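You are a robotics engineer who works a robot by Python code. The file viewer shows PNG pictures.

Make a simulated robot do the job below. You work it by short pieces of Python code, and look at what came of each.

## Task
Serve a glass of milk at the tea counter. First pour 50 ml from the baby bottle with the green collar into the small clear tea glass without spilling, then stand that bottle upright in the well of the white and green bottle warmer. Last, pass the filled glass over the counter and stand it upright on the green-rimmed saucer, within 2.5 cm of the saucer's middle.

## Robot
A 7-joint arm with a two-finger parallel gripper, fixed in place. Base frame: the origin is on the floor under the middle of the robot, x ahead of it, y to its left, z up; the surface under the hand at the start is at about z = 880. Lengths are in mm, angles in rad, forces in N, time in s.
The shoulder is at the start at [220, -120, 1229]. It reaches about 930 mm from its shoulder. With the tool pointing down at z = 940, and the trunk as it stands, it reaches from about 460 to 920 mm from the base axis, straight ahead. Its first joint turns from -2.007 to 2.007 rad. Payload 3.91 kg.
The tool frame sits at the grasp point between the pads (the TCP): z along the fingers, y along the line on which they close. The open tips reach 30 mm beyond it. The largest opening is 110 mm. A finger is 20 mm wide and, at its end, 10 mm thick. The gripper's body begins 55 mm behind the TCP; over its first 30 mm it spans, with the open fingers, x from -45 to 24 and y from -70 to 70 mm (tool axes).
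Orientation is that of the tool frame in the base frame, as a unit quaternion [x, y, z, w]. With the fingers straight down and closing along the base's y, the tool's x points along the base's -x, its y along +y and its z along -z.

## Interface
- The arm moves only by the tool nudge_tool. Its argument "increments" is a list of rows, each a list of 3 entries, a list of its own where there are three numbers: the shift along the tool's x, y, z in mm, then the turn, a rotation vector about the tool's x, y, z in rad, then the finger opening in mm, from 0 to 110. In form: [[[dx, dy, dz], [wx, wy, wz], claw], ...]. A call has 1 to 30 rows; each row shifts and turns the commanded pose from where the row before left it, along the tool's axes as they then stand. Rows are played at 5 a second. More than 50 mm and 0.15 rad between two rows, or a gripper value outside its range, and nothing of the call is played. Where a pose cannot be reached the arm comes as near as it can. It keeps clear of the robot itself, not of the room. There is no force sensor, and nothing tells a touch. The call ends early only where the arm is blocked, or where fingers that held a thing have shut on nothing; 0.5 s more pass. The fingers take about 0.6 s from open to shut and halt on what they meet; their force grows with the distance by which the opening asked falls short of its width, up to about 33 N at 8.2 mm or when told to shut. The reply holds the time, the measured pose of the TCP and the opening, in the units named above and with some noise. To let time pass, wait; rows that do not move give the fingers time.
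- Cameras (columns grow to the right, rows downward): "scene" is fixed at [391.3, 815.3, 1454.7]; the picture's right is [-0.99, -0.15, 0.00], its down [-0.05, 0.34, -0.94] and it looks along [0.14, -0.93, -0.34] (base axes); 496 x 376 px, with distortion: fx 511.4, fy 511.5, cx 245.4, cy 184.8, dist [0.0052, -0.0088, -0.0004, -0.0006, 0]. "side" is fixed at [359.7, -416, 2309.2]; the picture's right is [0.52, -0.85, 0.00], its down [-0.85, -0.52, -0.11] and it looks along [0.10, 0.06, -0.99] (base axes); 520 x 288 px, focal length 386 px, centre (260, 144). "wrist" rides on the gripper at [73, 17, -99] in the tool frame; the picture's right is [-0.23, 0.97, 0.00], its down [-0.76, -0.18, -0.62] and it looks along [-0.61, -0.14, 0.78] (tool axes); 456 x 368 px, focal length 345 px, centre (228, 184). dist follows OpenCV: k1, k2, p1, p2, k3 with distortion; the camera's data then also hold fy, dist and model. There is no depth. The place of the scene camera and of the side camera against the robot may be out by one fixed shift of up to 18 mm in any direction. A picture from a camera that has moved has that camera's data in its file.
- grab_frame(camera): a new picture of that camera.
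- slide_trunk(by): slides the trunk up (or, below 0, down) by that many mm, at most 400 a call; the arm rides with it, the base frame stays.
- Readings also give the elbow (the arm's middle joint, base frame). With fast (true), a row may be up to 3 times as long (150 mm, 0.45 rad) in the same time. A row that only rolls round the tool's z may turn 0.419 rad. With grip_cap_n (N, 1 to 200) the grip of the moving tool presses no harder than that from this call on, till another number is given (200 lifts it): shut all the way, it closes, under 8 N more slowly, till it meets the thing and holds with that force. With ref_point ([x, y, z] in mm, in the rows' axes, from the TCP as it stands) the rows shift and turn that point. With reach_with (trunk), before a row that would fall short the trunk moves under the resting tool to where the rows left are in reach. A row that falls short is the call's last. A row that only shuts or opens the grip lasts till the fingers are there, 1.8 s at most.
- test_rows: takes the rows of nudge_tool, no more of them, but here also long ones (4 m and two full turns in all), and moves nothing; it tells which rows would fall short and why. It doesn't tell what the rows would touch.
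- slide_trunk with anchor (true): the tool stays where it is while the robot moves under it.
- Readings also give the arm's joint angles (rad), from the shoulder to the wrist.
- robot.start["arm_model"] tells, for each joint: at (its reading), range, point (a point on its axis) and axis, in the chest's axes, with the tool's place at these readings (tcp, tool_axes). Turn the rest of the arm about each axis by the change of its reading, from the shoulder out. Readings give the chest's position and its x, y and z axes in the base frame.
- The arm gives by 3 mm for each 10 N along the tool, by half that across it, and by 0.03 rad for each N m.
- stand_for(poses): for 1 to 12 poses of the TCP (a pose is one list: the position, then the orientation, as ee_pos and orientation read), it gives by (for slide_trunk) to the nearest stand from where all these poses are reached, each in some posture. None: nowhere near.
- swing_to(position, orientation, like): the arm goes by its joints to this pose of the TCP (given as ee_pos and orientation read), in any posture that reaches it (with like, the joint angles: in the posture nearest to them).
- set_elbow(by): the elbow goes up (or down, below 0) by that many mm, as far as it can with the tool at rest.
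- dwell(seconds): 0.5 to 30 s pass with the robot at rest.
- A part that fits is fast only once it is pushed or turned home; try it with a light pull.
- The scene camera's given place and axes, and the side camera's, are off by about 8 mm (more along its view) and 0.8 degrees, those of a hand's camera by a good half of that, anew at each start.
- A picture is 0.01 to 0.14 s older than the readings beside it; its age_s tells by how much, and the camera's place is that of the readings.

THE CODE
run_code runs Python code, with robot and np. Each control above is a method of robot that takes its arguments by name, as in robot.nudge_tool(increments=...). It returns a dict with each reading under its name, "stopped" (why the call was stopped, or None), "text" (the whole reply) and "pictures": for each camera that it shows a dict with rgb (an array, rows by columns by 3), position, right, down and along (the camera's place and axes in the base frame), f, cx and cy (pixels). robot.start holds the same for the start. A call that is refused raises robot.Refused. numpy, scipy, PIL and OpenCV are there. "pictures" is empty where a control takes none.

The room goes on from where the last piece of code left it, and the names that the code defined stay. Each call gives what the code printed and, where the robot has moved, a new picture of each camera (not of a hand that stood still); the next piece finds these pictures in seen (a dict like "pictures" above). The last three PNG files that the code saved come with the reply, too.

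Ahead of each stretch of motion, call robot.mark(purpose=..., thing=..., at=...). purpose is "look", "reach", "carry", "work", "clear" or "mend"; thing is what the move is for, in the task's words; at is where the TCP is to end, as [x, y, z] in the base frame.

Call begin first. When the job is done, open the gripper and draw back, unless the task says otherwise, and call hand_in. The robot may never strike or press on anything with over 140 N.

Request:
begin()

```text
The code runs in /workdir/runs/start0.
time_s: 0.0
ee_pos: [602.0, -289.3, 1280.1]
orientation: [-0.001, 1.0, 0.0, 0.0]
grip_width: 109.9
joint angles: [0.59, 0.155, 0.19, 1.874, -0.033, 1.115, -0.387]
elbow: [302.2, -166.0, 1600.8]
trunk travel left (down, up): [-804.0, 186.0]
chest position: [221.8, -0.9, 1228.7]
chest axes: [[1.0, 0.0004, -0.0008], [-0.0004, 1.0, 0.0007], [0.0008, -0.0007, 1.0]]
at 0 s; pictures: scene, wrist, side
```

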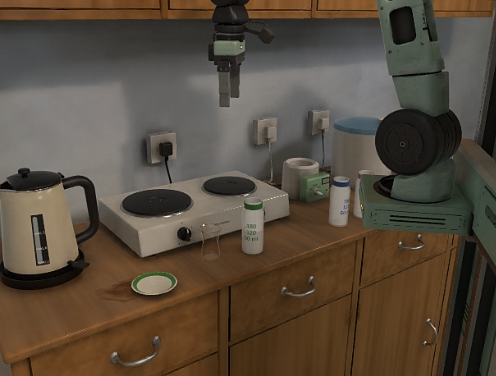

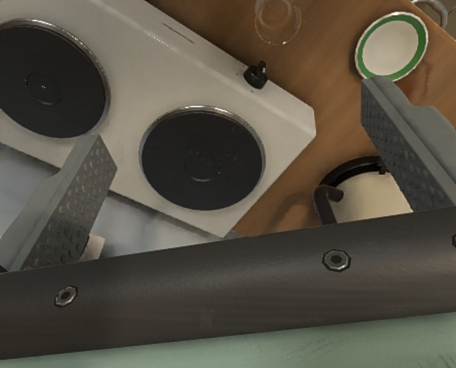

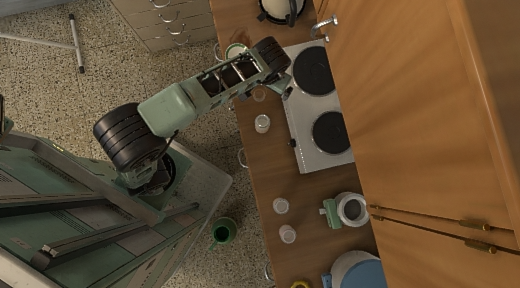

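```python
import cv2, json
from PIL import Image
s=robot.start
for k,v in s.items():
    if k!='pictures': print(k,v)
for c,p in s['pictures'].items():
    print(c,{k:(v if k!='rgb' else v.shape) for k,v in p.items()})
def save(p,name,box=None,sc=3):
    im=p['rgb'] if isinstance(p,dict) else p
    if box: im=im[box[1]:box[3],box[0]:box[2]]
    im=cv2.resize(im.astype(np.uint8),None,fx=sc,fy=sc,interpolation=cv2.INTER_CUBIC)
    Image.fromarray(im).save(name)
save(s['pictures']['scene'],'a.png',sc=3)
save(s['pictures']['side'],'b.png',sc=3)
save(s['pictures']['wrist'],'c.png',sc=3)
```

```text
stopped None
text time_s: 0.0
ee_pos: [602.0, -289.3, 1280.1]
orientation: [-0.001, 1.0, 0.0, 0.0]
grip_width: 109.9
joint angles: [0.59, 0.155, 0.19, 1.874, -0.033, 1.115, -0.387]
elbow: [302.2, -166.0, 1600.8]
trunk travel left (down, up): [-804.0, 186.0]
chest position: [221.8, -0.9, 1228.7]
chest axes: [[1.0, 0.0004, -0.0008], [-0.0004, 1.0, 0.0007], [0.0008, -0.0007, 1.0]]
time_s 0.0
ee_pos [602.0, -289.3, 1280.1]
orientation [-0.001, 1.0, 0.0, 0.0]
grip_width 109.9
joint angles [0.59, 0.155, 0.19, 1.874, -0.033, 1.115, -0.387]
elbow [302.2, -166.0, 1600.8]
trunk travel left (down, up) [-804.0, 186.0]
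chest position [221.8, -0.9, 1228.7]
chest axes [[1.0, 0.0004, -0.0008], [-0.0004, 1.0, 0.0007], [0.0008, -0.0007, 1.0]]
arm_model {'at': [0.58992, 0.15603, 0.19111, 1.87431, -0.03334, 1.11457, -0.38694], 'range': [[-1.95477, 1.95477], [-0.31416, 2.70526], [-2.56563, 2.56563], [0.03491, 2.56563], [-2.86234, 2.86234], [-2.00713, 2.00713], [-3.00197, 3.00197]], 'point': [[-0.9, -119.2, -99.5], [-1.0, -119.1, 0.5], [13.7, -128.9, 113.6], [82.7, -166.3, 371.7], [187.7, -210.5, 358.2], [379.1, -288.4, 257.0], [379.2, -288.5, 187.0]], 'axis': [[0.0008, -0.0007, -1.0], [0.5562, 0.831, -0.0002], [0.1283, -0.0857, 0.988], [0.3902, 0.9203, 0.0291], [0.8317, -0.3387, -0.4399], [0.3768, 0.9263, -0.0008], [0.0004, -0.0011, -1.0]], 'slides': [False, False, False, False, False, False, False], 'tcp': [379.2, -288.6, 52.0], 'tool_axes': [[-1.0, -0.0005, -0.0004], [-0.0005, 1.0, -0.0011], [0.0004, -0.0011, -1.0]]}
scene {'position': array([ 391.3,  815.3, 1454.7]), 'right': array([-0.9893, -0.1459,  0.    ]), 'down': array([-0.0495,  0.3359, -0.9406]), 'along': array([ 0.1372, -0.9305, -0.3396]), 'f': 511.4, 'cx': 245.4, 'cy': 184.8, 'fy': 511.5, 'dist': array([ 0.0052, -0.0088, -0.0004, -0.0006,  0.    ]), 'model': 'radial', 'age_s': 0.083, 'rgb': (376, 496, 3)}
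wrist {'position': array([ 527.8, -272.9, 1378.8]), 'right': array([2.262e-01, 9.741e-01, 7.000e-04]), 'down': array([ 0.7623, -0.1774,  0.6225]), 'along': array([ 0.6064, -0.1403, -0.7826]), 'f': 345.4, 'cx': 228.0, 'cy': 184.0, 'age_s': 0.046, 'rgb': (368, 456, 3)}
side {'position': array([ 359.7, -416. , 2309.2]), 'right': array([ 0.5248, -0.8512,  0.    ]), 'down': array([-0.8457, -0.5214, -0.1133]), 'along': array([ 0.0965,  0.0595, -0.9936]), 'f': 385.5, 'cx': 260.0, 'cy': 144.0, 'age_s': 0.06, 'rgb': (288, 520, 3)}
at 0 s; pictures: a.png, b.png, c.png
```

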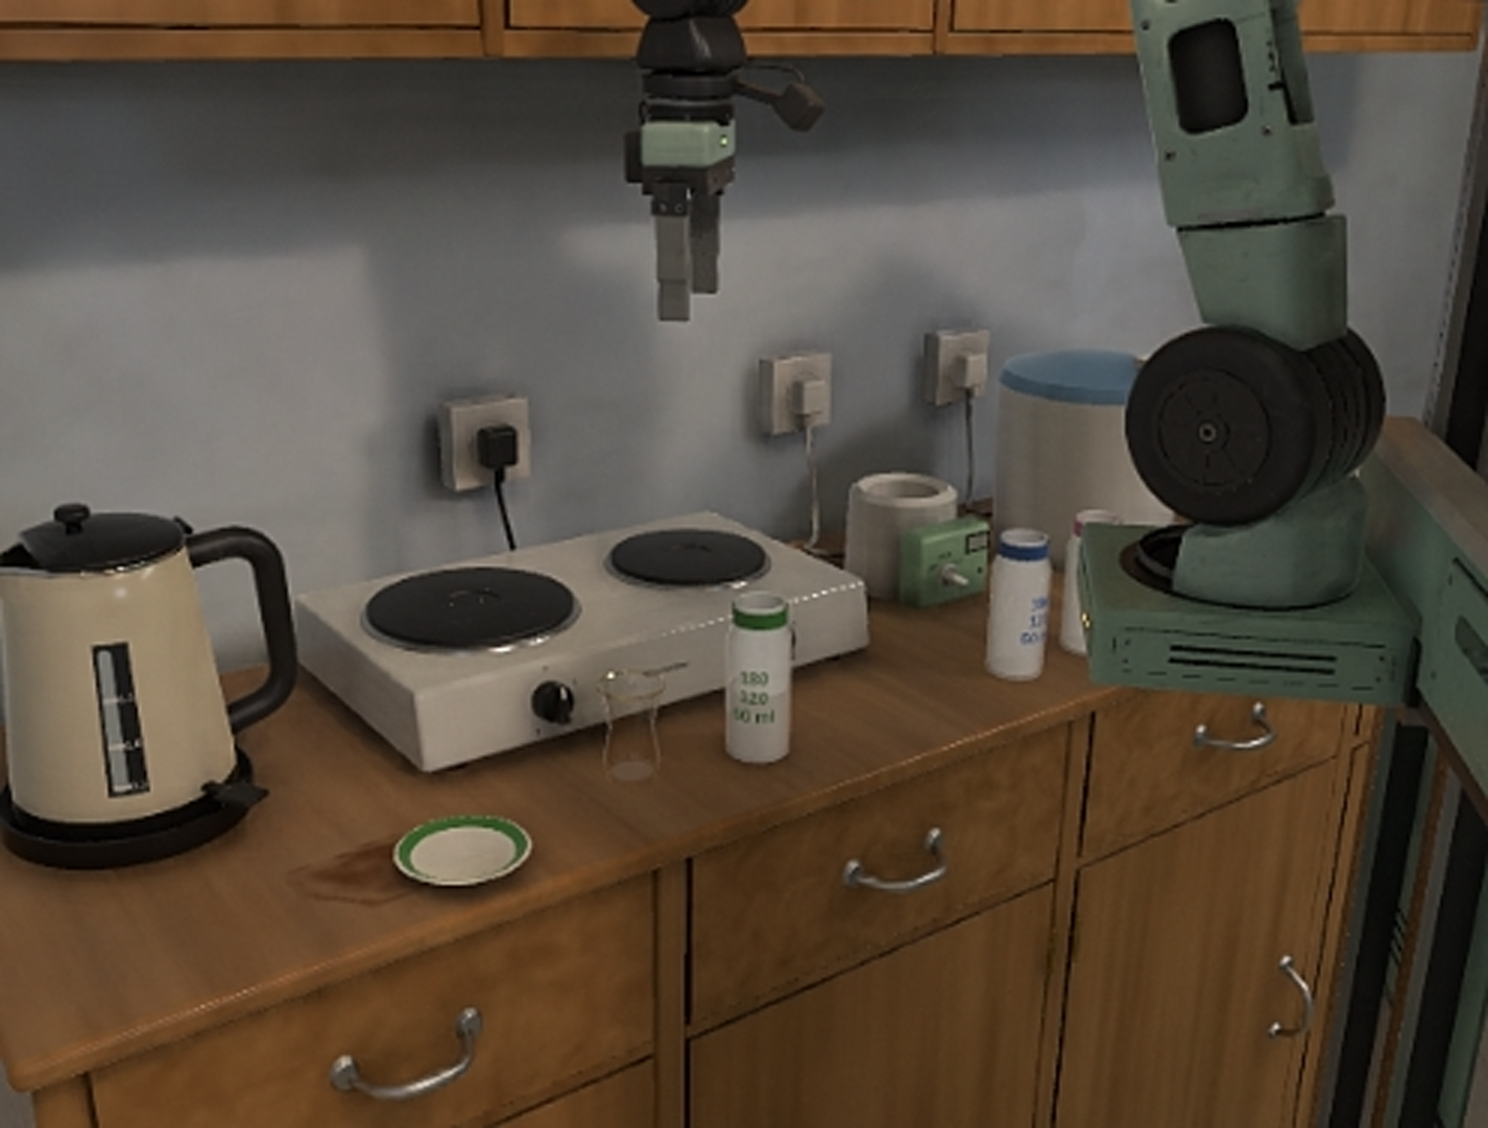

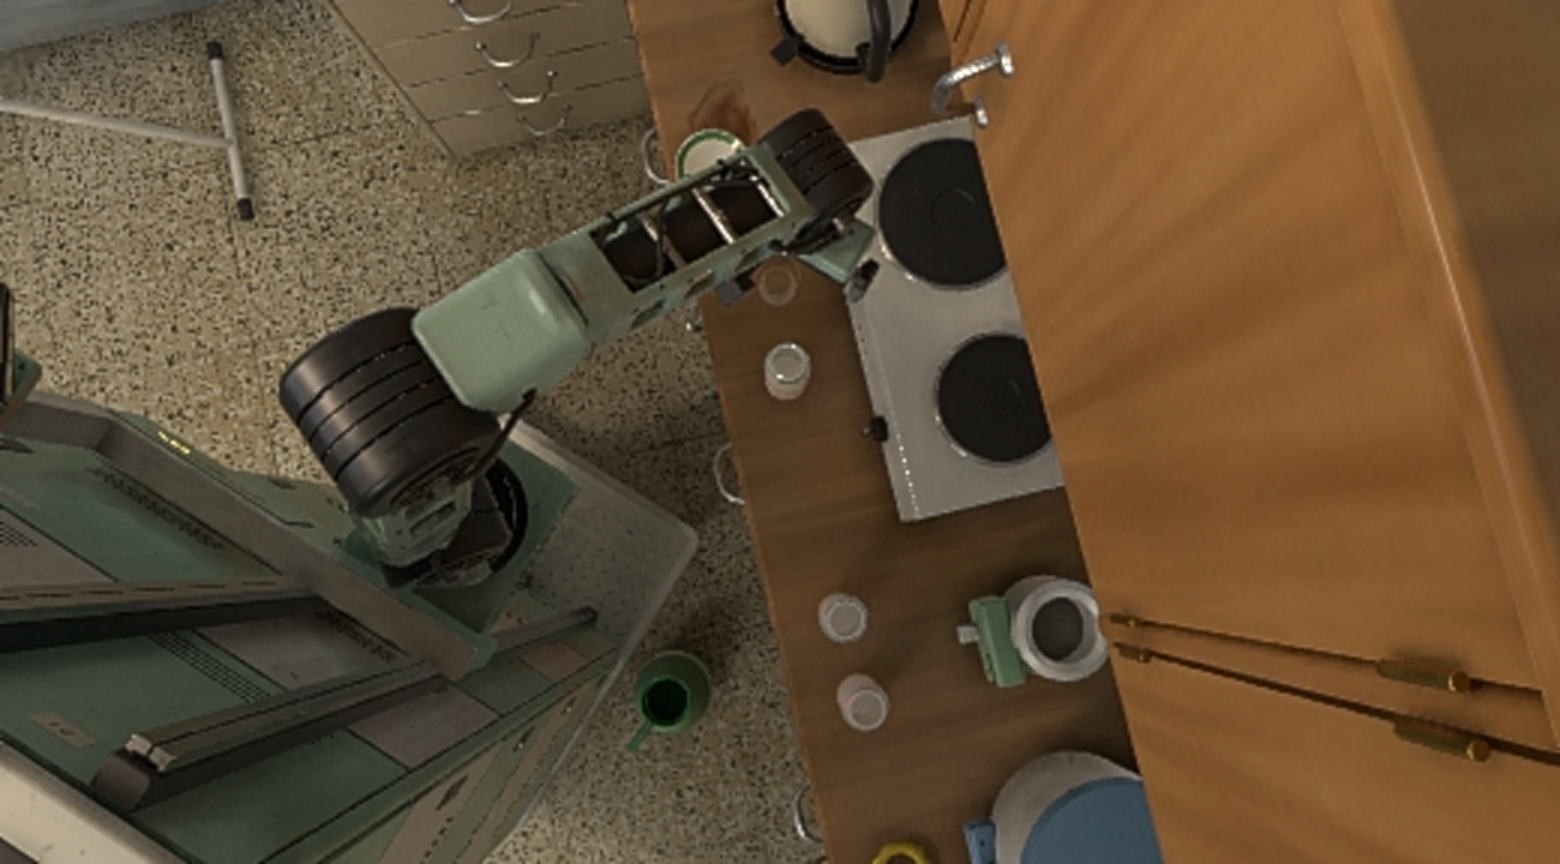

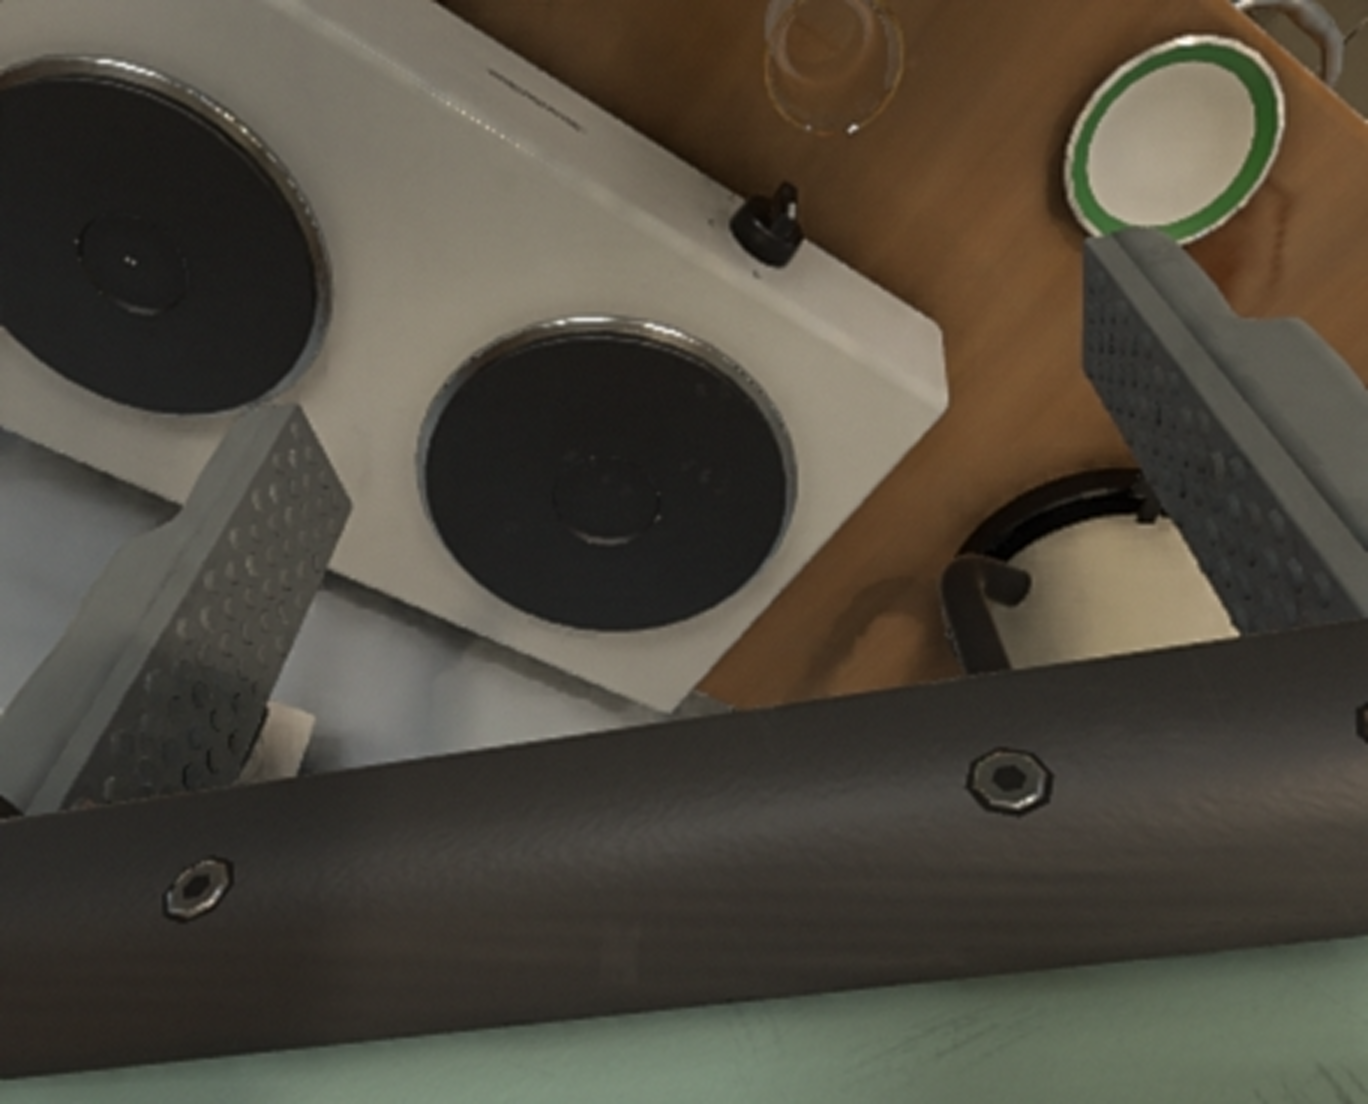

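```python
def avg(cam,n=8):
    ims=[];ps=[]
    for i in range(n):
        r=robot.grab_frame(camera=cam); p=r['pictures'][cam]; ims.append(p['rgb'].astype(float)); ps.append(p)
    q=dict(ps[-1]); q['rgb']=np.mean(ims,0)
    for k in ['position','right','down','along']: q[k]=np.mean([p[k] for p in ps],0)
    global last_r; last_r=r
    return q
S0=avg('scene');D0=avg('side');W0=avg('wrist')
print(last_r['text'])
def save(p,name,box=None,sc=3,grid=10,gain=1.0,pts=None):
    im=(p['rgb'] if isinstance(p,dict) else p).astype(np.float32)
    if box is None: box=(0,0,im.shape[1],im.shape[0])
    im=im[box[1]:box[3],box[0]:box[2]]
    im=np.clip(cv2.resize(im,None,fx=sc,fy=sc,interpolation=cv2.INTER_CUBIC)*gain,0,255).astype(np.uint8).copy()
    if grid:
        for u in range((box[0]//grid+1)*grid,box[2],grid):
            x=int((u-box[0]+.5)*sc); cv2.line(im,(x,0),(x,8),(255,255,0),1); cv2.putText(im,str(u),(x-12,20),0,.4,(255,255,0),1)
        for v in range((box[1]//grid+1)*grid,box[3],grid):
            y=int((v-box[1]+.5)*sc); cv2.line(im,(0,y),(8,y),(255,255,0),1); cv2.putText(im,str(v),(10,y+4),0,.4,(255,255,0),1)
    if pts is not None:
        for u,v in np.array(pts).reshape(-1,2):
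            if abs(u)<3000 and abs(v)<3000: cv2.circle(im,(int(round((u-box[0]+.5)*sc)),int(round((v-box[1]+.5)*sc))),1,(255,0,255),-1)
    Image.fromarray(im).save(name)
save(S0,'a.png',(180,185,280,270),sc=12,gain=1.4)
save(S0,'b.png',(265,140,385,240),sc=10,gain=1.4)
save(D0,'c.png',(220,35,300,145),sc=10,gain=1.4)
```

```text
taken
at 0 s; pictures: a.png, b.png, c.png
```

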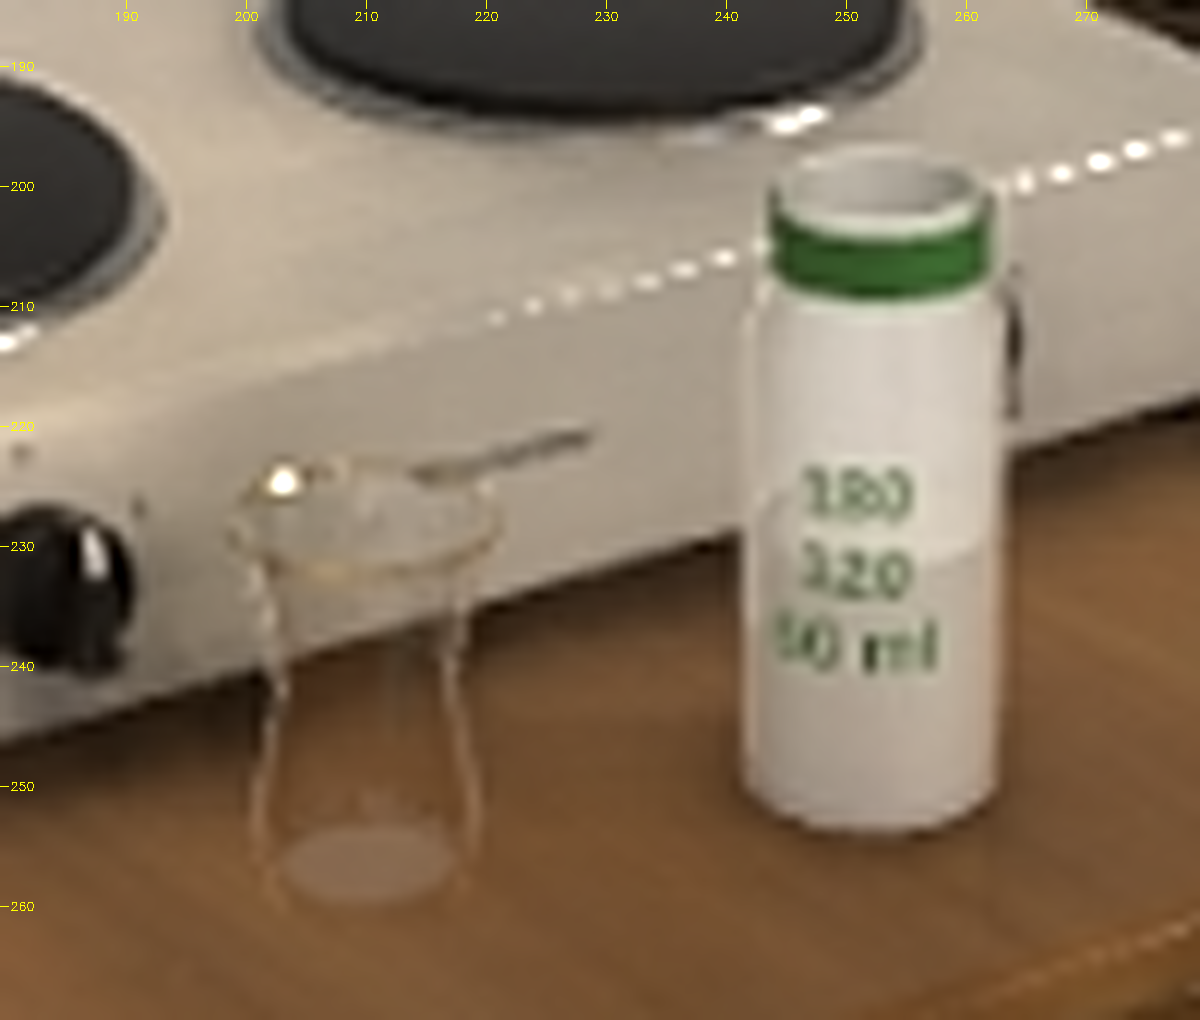

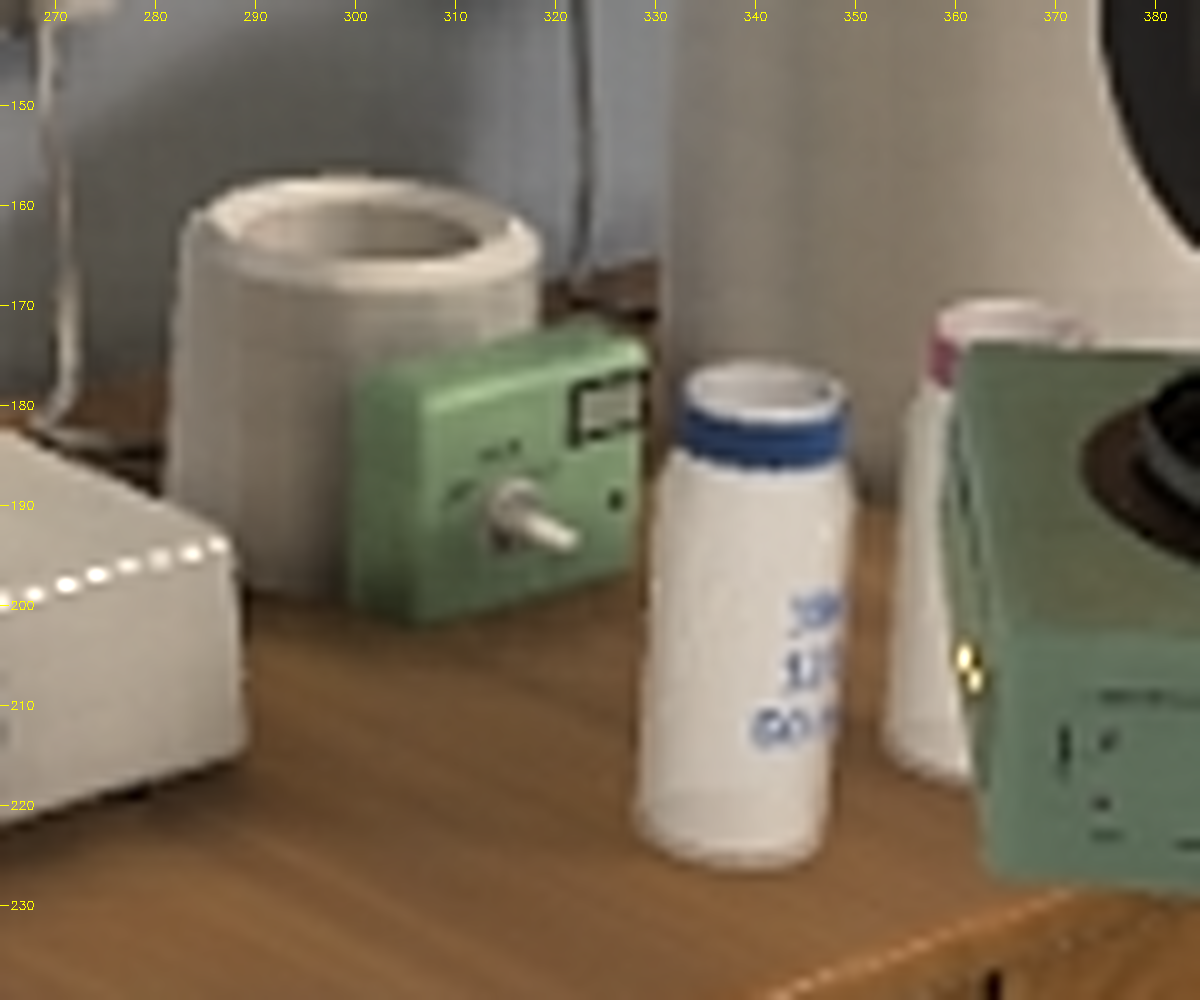

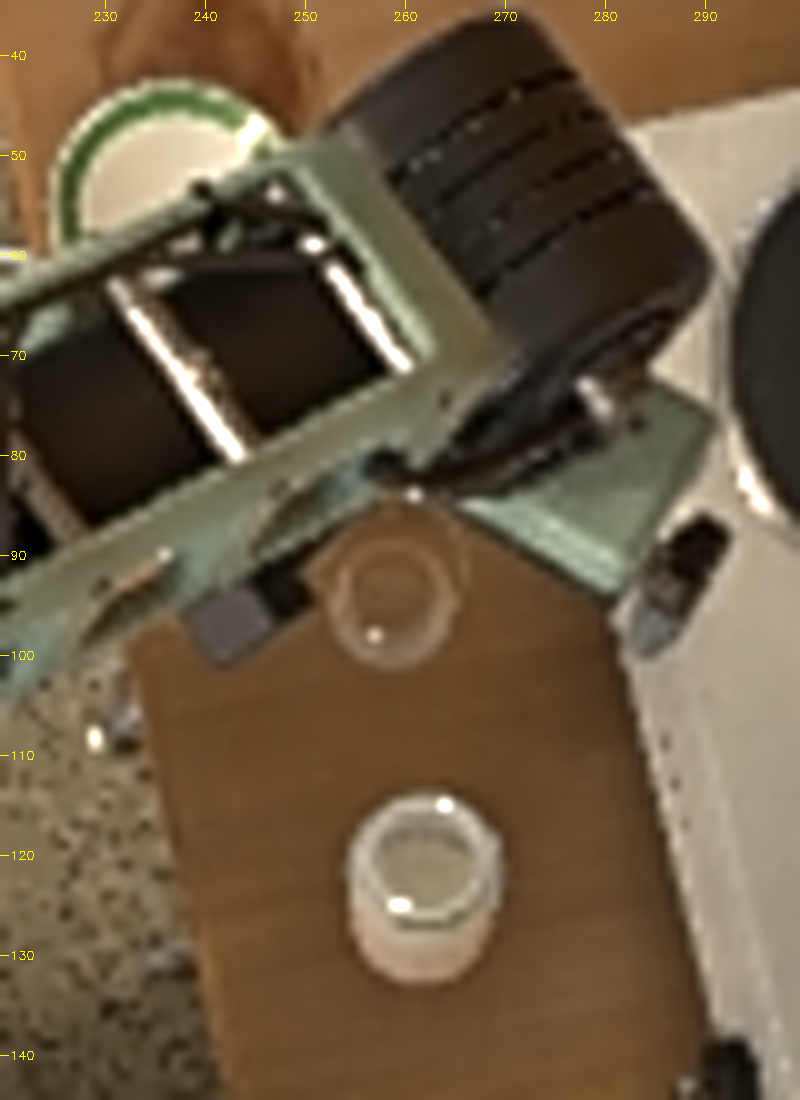

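```python
from scipy.spatial.transform import Rotation as Rot
from scipy.optimize import least_squares
def proj(p,X):
    X=np.atleast_2d(np.array(X,float))-p['position']
    z=X@p['along']; x=X@p['right']/z; y=X@p['down']/z
    if 'dist' in p:
        k1,k2,p1,p2,k3=p['dist']; r2=x*x+y*y; k=1+k1*r2+k2*r2*r2
        x,y=x*k+2*p1*x*y+p2*(r2+2*x*x), y*k+p1*(r2+2*y*y)+2*p2*x*y
    return np.stack([p['cx']+p['f']*x,p['cy']+p.get('fy',p['f'])*y],1)
def ray(p,u,v):
    x=(u-p['cx'])/p['f']; y=(v-p['cy'])/p.get('fy',p['f'])
    if 'dist' in p:
        K=np.array([[p['f'],0,p['cx']],[0,p['fy'],p['cy']],[0,0,1.]])
        x,y=cv2.undistortPoints(np.array([[[u,v]]],float),K,np.array(p['dist'],float))[0,0]
    d=p['along']+x*p['right']+y*p['down']; return d/np.linalg.norm(d)
def onz(p,u,v,z):
    d=ray(p,u,v); return p['position']+d*(z-p['position'][2])/d[2]
def tri(obs):
    A=np.zeros((3,3));b=np.zeros(3)
    for p,u,v in obs:
        d=ray(p,u,v);M=np.eye(3)-np.outer(d,d);A+=M;b+=M@p['position']
    X=np.linalg.solve(A,b)
    return X.round(1),[ (proj(p,X)[0]-[u,v]).round(1) for p,u,v in obs]
np.set_printoptions(suppress=True,precision=3,linewidth=150)
print('bottle top',tri([(S0,252.7,200.0),(D0,262.2,120.4)]))
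print('glass top',tri([(S0,210,227.6),(D0,258.5,92)]))
print('glass bot',tri([(S0,210,256.5),(D0,258.5,95.5),(W0,273,8)]))
print('warmer top',tri([(S0,300.7,162.3),(D0,354,210)]))
print('blue top',tri([(S0,341,178.5),(D0,281.5,206)]))
print('saucer',tri([(S0,154,283),(D0,237,55),(W0,391,47)]))
save(W0,'a.png',(230,0,456,110),sc=6,gain=1.4)
save(D0,'b.png',(260,160,400,288),sc=8,gain=1.4)
save(S0,'c.png',(90,165,300,305),sc=7,gain=1.4)
```

```text
bottle top (array([ 548.7, -302.9, 1010.5]), [array([-4.2, -0.7]), array([-1.4,  2.6])])
glass top (array([ 637.3, -234.3,  964.2]), [array([-3.8, -0.8]), array([-1. ,  2.3])])
glass bot (array([ 639.6, -234.9,  889.5]), [array([-3.9, -0.9]), array([-0.4,  3.2]), array([3.1, 0.6])])
warmer top (array([ 453.9, -728.1,  976.5]), [array([-3.4, -0.3]), array([-1.6,  2.6])])
blue top (array([ 336.5, -508.2, 1003.4]), [array([-3.8, -0.2]), array([-1.7,  2.5])])
saucer (array([726.2, -85.8, 897. ]), [array([-3.8, -0.3]), array([-0.5,  3.8]), array([3.3, 3.6])])
at 0 s; pictures: a.png, b.png, c.png
```

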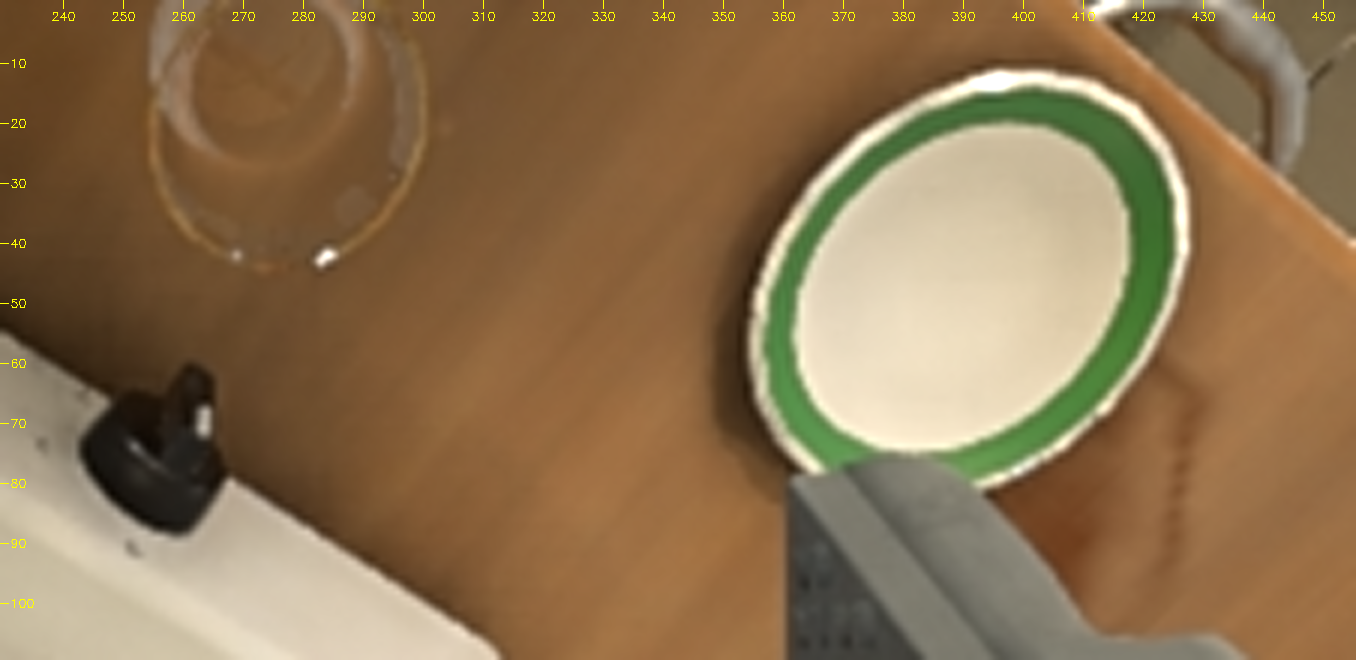

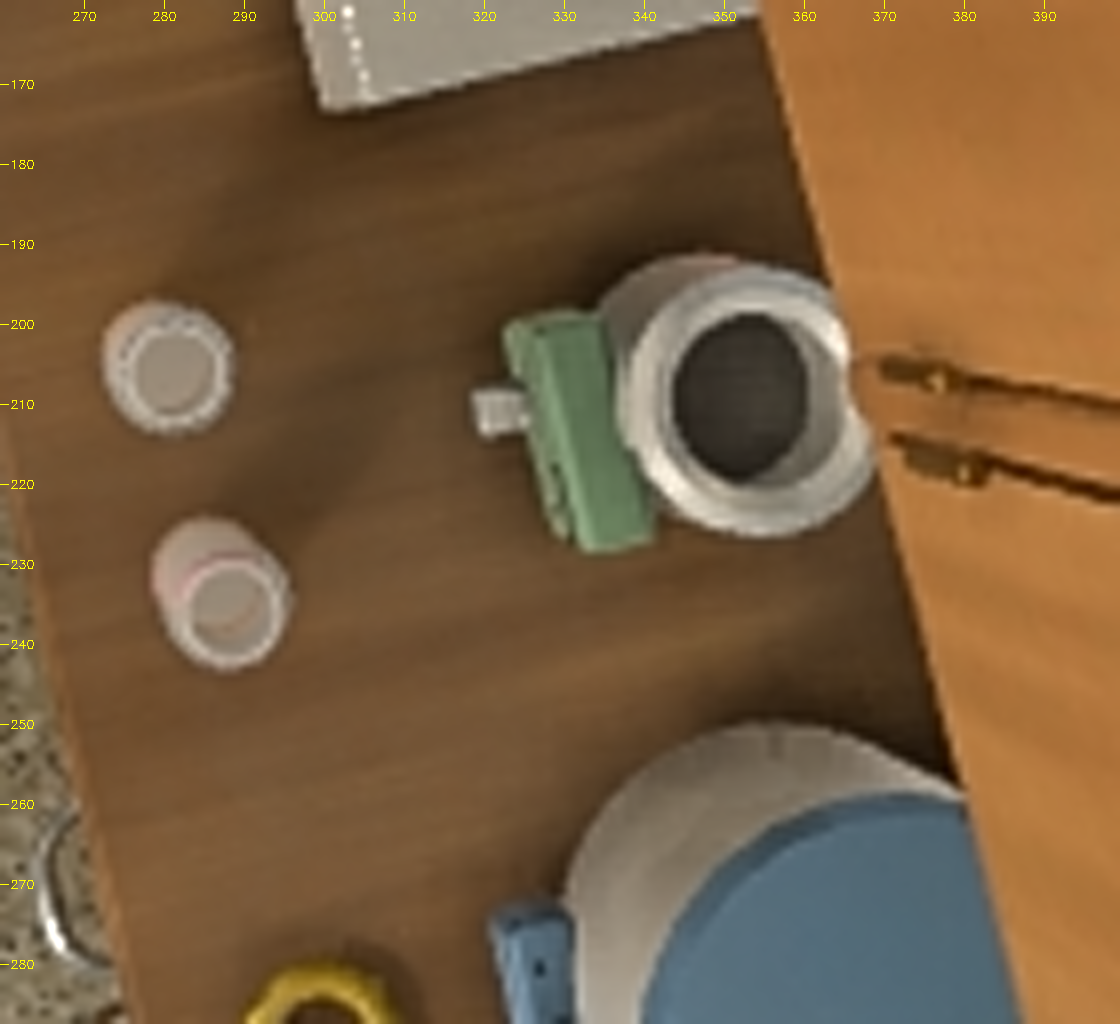

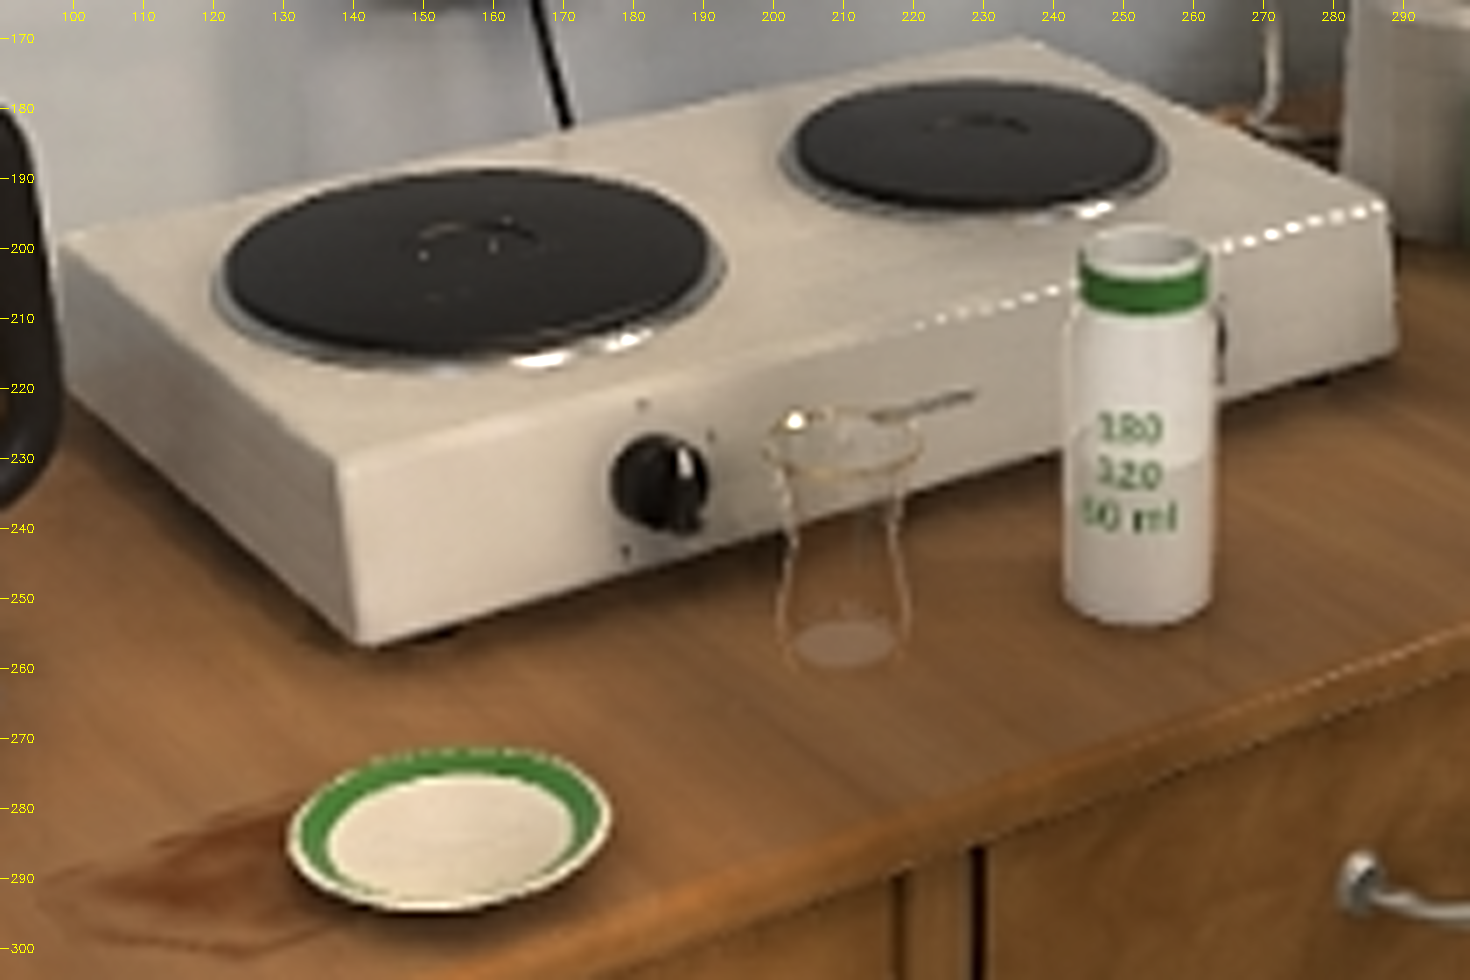

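```python
P0=np.array(s['ee_pos']);R0=Rot.from_quat(s['orientation'])
tips=np.array([[x,y,30] for y in(-65,-55,55,65) for x in(-10,10)])
T=P0+R0.apply(tips)
for p in (S0,D0,W0): print(np.c_[tips,proj(p,T)])
save(S0,'a.png',(195,0,285,115),sc=10,gain=1.6,pts=proj(S0,T))
save(D0,'b.png',(230,65,305,110),sc=14,gain=1.4,pts=proj(D0,T))
save(W0,'c.png',(0,0,456,260),sc=3,gain=1.4,pts=proj(W0,T),grid=20)
```

```text
[[-10.    -65.     30.    224.796  93.77 ]
 [ 10.    -65.     30.    233.292  93.987]
 [-10.    -55.     30.    224.009  94.51 ]
 [ 10.    -55.     30.    232.57   94.73 ]
 [-10.     55.     30.    214.453 103.494]
 [ 10.     55.     30.    223.806 103.757]
 [-10.     65.     30.    213.493 104.396]
 [ 10.     65.     30.    222.926 104.664]]
[[-10.    -65.     30.    288.524  99.159]
 [ 10.    -65.     30.    284.836 105.133]
 [-10.    -55.     30.    285.469  97.33 ]
 [ 10.    -55.     30.    281.777 103.297]
 [-10.     55.     30.    252.084  77.345]
 [ 10.     55.     30.    248.355  83.24 ]
 [-10.     65.     30.    249.069  75.54 ]
 [ 10.     65.     30.    245.336  81.429]]
[[-10.    -65.     30.    100.467 181.051]
 [ 10.    -65.     30.     79.812 145.992]
 [-10.    -55.     30.    120.129 177.207]
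 [ 10.    -55.     30.    100.871 141.505]
 [-10.     55.     30.    361.516 130.016]
 [ 10.     55.     30.    361.832  85.909]
 [-10.     65.     30.    386.032 125.223]
 [ 10.     65.     30.    388.591  80.208]]
at 0 s; pictures: a.png, b.png, c.png
```

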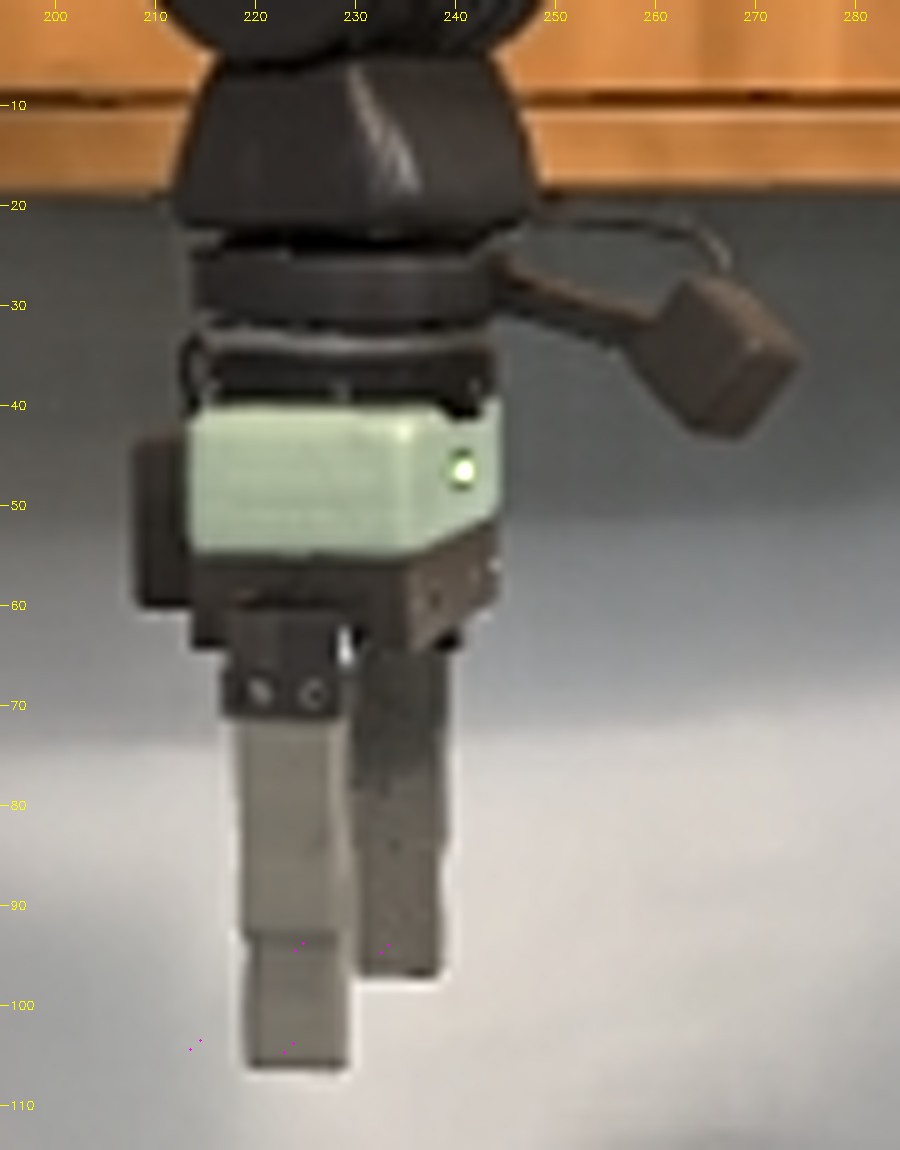

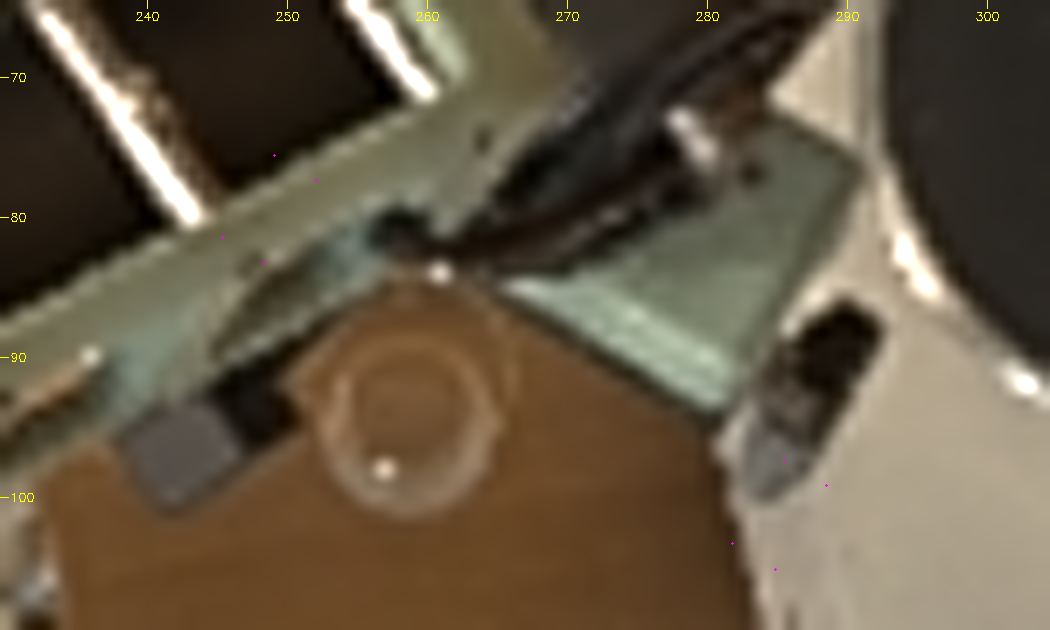

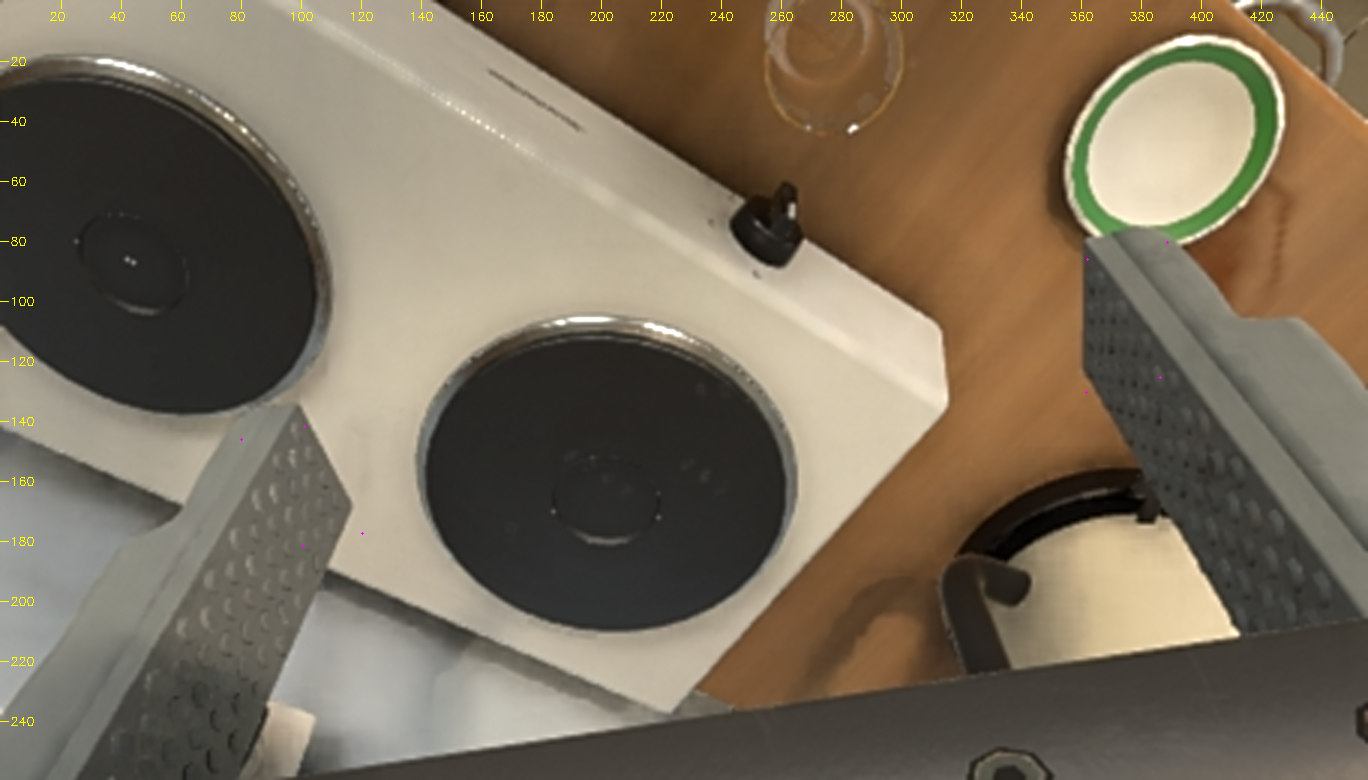

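```python
from scipy.ndimage import map_coordinates, gaussian_filter1d
def circ(c,r,n=60,a0=0,a1=2*np.pi):
    a=np.linspace(a0,a1,n,endpoint=False); return np.array(c)+r*np.c_[np.cos(a),np.sin(a),0*a]
def fitcirc_z(p,uv,z):
    X=np.array([onz(p,u,v,z) for u,v in uv])
    A=np.c_[2*X[:,:2],np.ones(len(X))];sol=np.linalg.lstsq(A,(X[:,:2]**2).sum(1),rcond=None)[0]
    return np.r_[sol[:2],z],np.sqrt(sol[2]+sol[0]**2+sol[1]**2)
def edges(p,uv,chan,sign,w=3,thr=3,ridge=False):
    # uv closed curve; search along the outward normal
    im=chan(p['rgb'].astype(float)); c=uv.mean(0); out=[]
    t=np.roll(uv,-1,0)-np.roll(uv,1,0); n=np.c_[t[:,1],-t[:,0]]; n/=np.linalg.norm(n,axis=1)[:,None]
    n*=np.sign(((uv-c)*n).sum(1))[:,None]
    ss=np.arange(-w,w+.01,.1)
    for q,m in zip(uv,n):
        L=q+ss[:,None]*m
        if L.min()<0 or L[:,0].max()>im.shape[1]-1 or L[:,1].max()>im.shape[0]-1: continue
        pr=map_coordinates(im,[L[:,1],L[:,0]],order=3)
        g=sign*(gaussian_filter1d(pr,3)-np.median(pr)) if ridge else sign*gaussian_filter1d(pr,3,order=1,mode='nearest')*10
        i=g.argmax()
        if g[i]>thr and 2<i<len(ss)-3: out.append(L[i])
    return np.array(out)
gray=lambda im:im.mean(2)
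def robust(p,uv,z,tol=0.7):
    keep=np.ones(len(uv),bool)
    for t in (3,2,1.3,tol,tol):
        c,r=fitcirc_z(p,uv[keep],z); C=proj(p,circ(c,r,1500))
        d=np.linalg.norm(uv[:,None]-C[None],axis=2).min(1); keep=d<t
    return uv[keep],c,r
def getc(p,seed,z,chan=gray,sign=1,w=2.5,thr=3,ridge=False,mask=None):
    c,r=fitcirc_z(p,seed,z); uv=proj(p,circ(c,r,48))
    e=edges(p,uv,chan,sign,w,thr,ridge)
    if mask: e=e[[mask(*q) for q in e]]
    e,c,r=robust(p,e,z); print(len(e),c.round(1),round(r,1)); return e
CO=[] # circle obs: name, camtype, picture, uv
CO.append(('pl1','S',S0,getc(S0,[(121.5,204),(191,201),(158,188.7),(155,215.5),(135,192.5)],965,w=2)))
CO.append(('pl1','W',W0,getc(W0,[(141.5,157),(262,160),(198,110.5),(205,210)],965)))
CO.append(('pl1','D',D0,getc(D0,[(293,70),(317,46),(319,95.5),(300,54)],965,w=2,mask=lambda u,v:u<322+(v-46)*.24)))
CO.append(('pl2','S',S0,getc(S0,[(203,186),(255,185.5),(229,176),(229,195)],965,w=2)))
CO.append(('pl2','W',W0,getc(W0,[(20,25),(105,95),(62,137.5),(0,108),(72,41)],965)))
CO.append(('pl2','D',D0,getc(D0,[(313,133),(333,111.5),(335,154),(319,148)],965,w=2,mask=lambda u,v:u<322+(v-46)*.24)))
grn=lambda im:im[...,0]+im[...,2]
CO.append(('sin','S',S0,getc(S0,[(136.3,285),(171.5,283),(155,275),(152,293.3)],890,chan=grn,sign=-1,w=1.5)))
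CO.append(('sin','W',W0,getc(W0,[(362,55),(418,38),(397,20),(383,75),(372,31)],890,chan=grn,sign=-1,mask=lambda u,v:v<74)))
CO.append(('sin','D',D0,getc(D0,[(227.7,55),(237,45.7),(243,48),(230.5,48.5)],890,chan=grn,sign=-1,w=1.5,mask=lambda u,v:v<57-(u-228)*.45)))
CO.append(('sout','S',S0,getc(S0,[(131,284),(176.7,281),(156,271.3),(151,295)],895,chan=grn,sign=-1,w=1.5,mask=lambda u,v:v>278)))
CO.append(('sout','W',W0,getc(W0,[(354.3,56),(427.5,37),(400,11),(394,81),(368,26)],895,chan=grn,sign=-1,w=1.5,mask=lambda u,v:v<74)))
yel=lambda im:im[...,0]+im[...,1]-2*im[...,2]
CO.append(('grim','W',W0,getc(W0,[(255,23),(300.5,18),(274,44),(261,38),(294,34)],962,chan=yel,ridge=True,w=2)))
CO.append(('grim','S',S0,getc(S0,[(199,228.5),(221,227.5),(209,232.3),(210,223)],962,chan=yel,ridge=True,w=2,thr=2)))
for k,p,nm in (('S',S0,'a.png'),('W',W0,'b.png'),('D',D0,'c.png')):
    save(p,nm,{'S':(90,165,300,305),'W':(0,0,456,260),'D':(215,30,380,180)}[k],sc={'S':7,'W':3,'D':7}[k],gain=1.4,pts=np.vstack([o[3] for o in CO if o[1]==k]))
```

```text
28 [ 799.1 -370.1  965. ] 92.5
47 [ 805.9 -376.7  965. ] 88.6
25 [ 826.6 -374.6  965. ] 93.4
34 [ 635.4 -518.9  965. ] 77.6
33 [ 644.9 -535.1  965. ] 73.7
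30 [ 661.7 -533.4  965. ] 75.2
36 [720.7 -90.7 890. ] 38.5
44 [725.  -89.7 890. ] 37.0
21 [741.4 -77.6 890. ] 36.6
30 [719.8 -91.5 895. ] 47.8
36 [724.4 -90.4 895. ] 48.0
20 [ 635.2 -240.7  962. ] 25.7
35 [ 628.6 -233.9  962. ] 25.2
at 0 s; pictures: a.png, b.png, c.png
```

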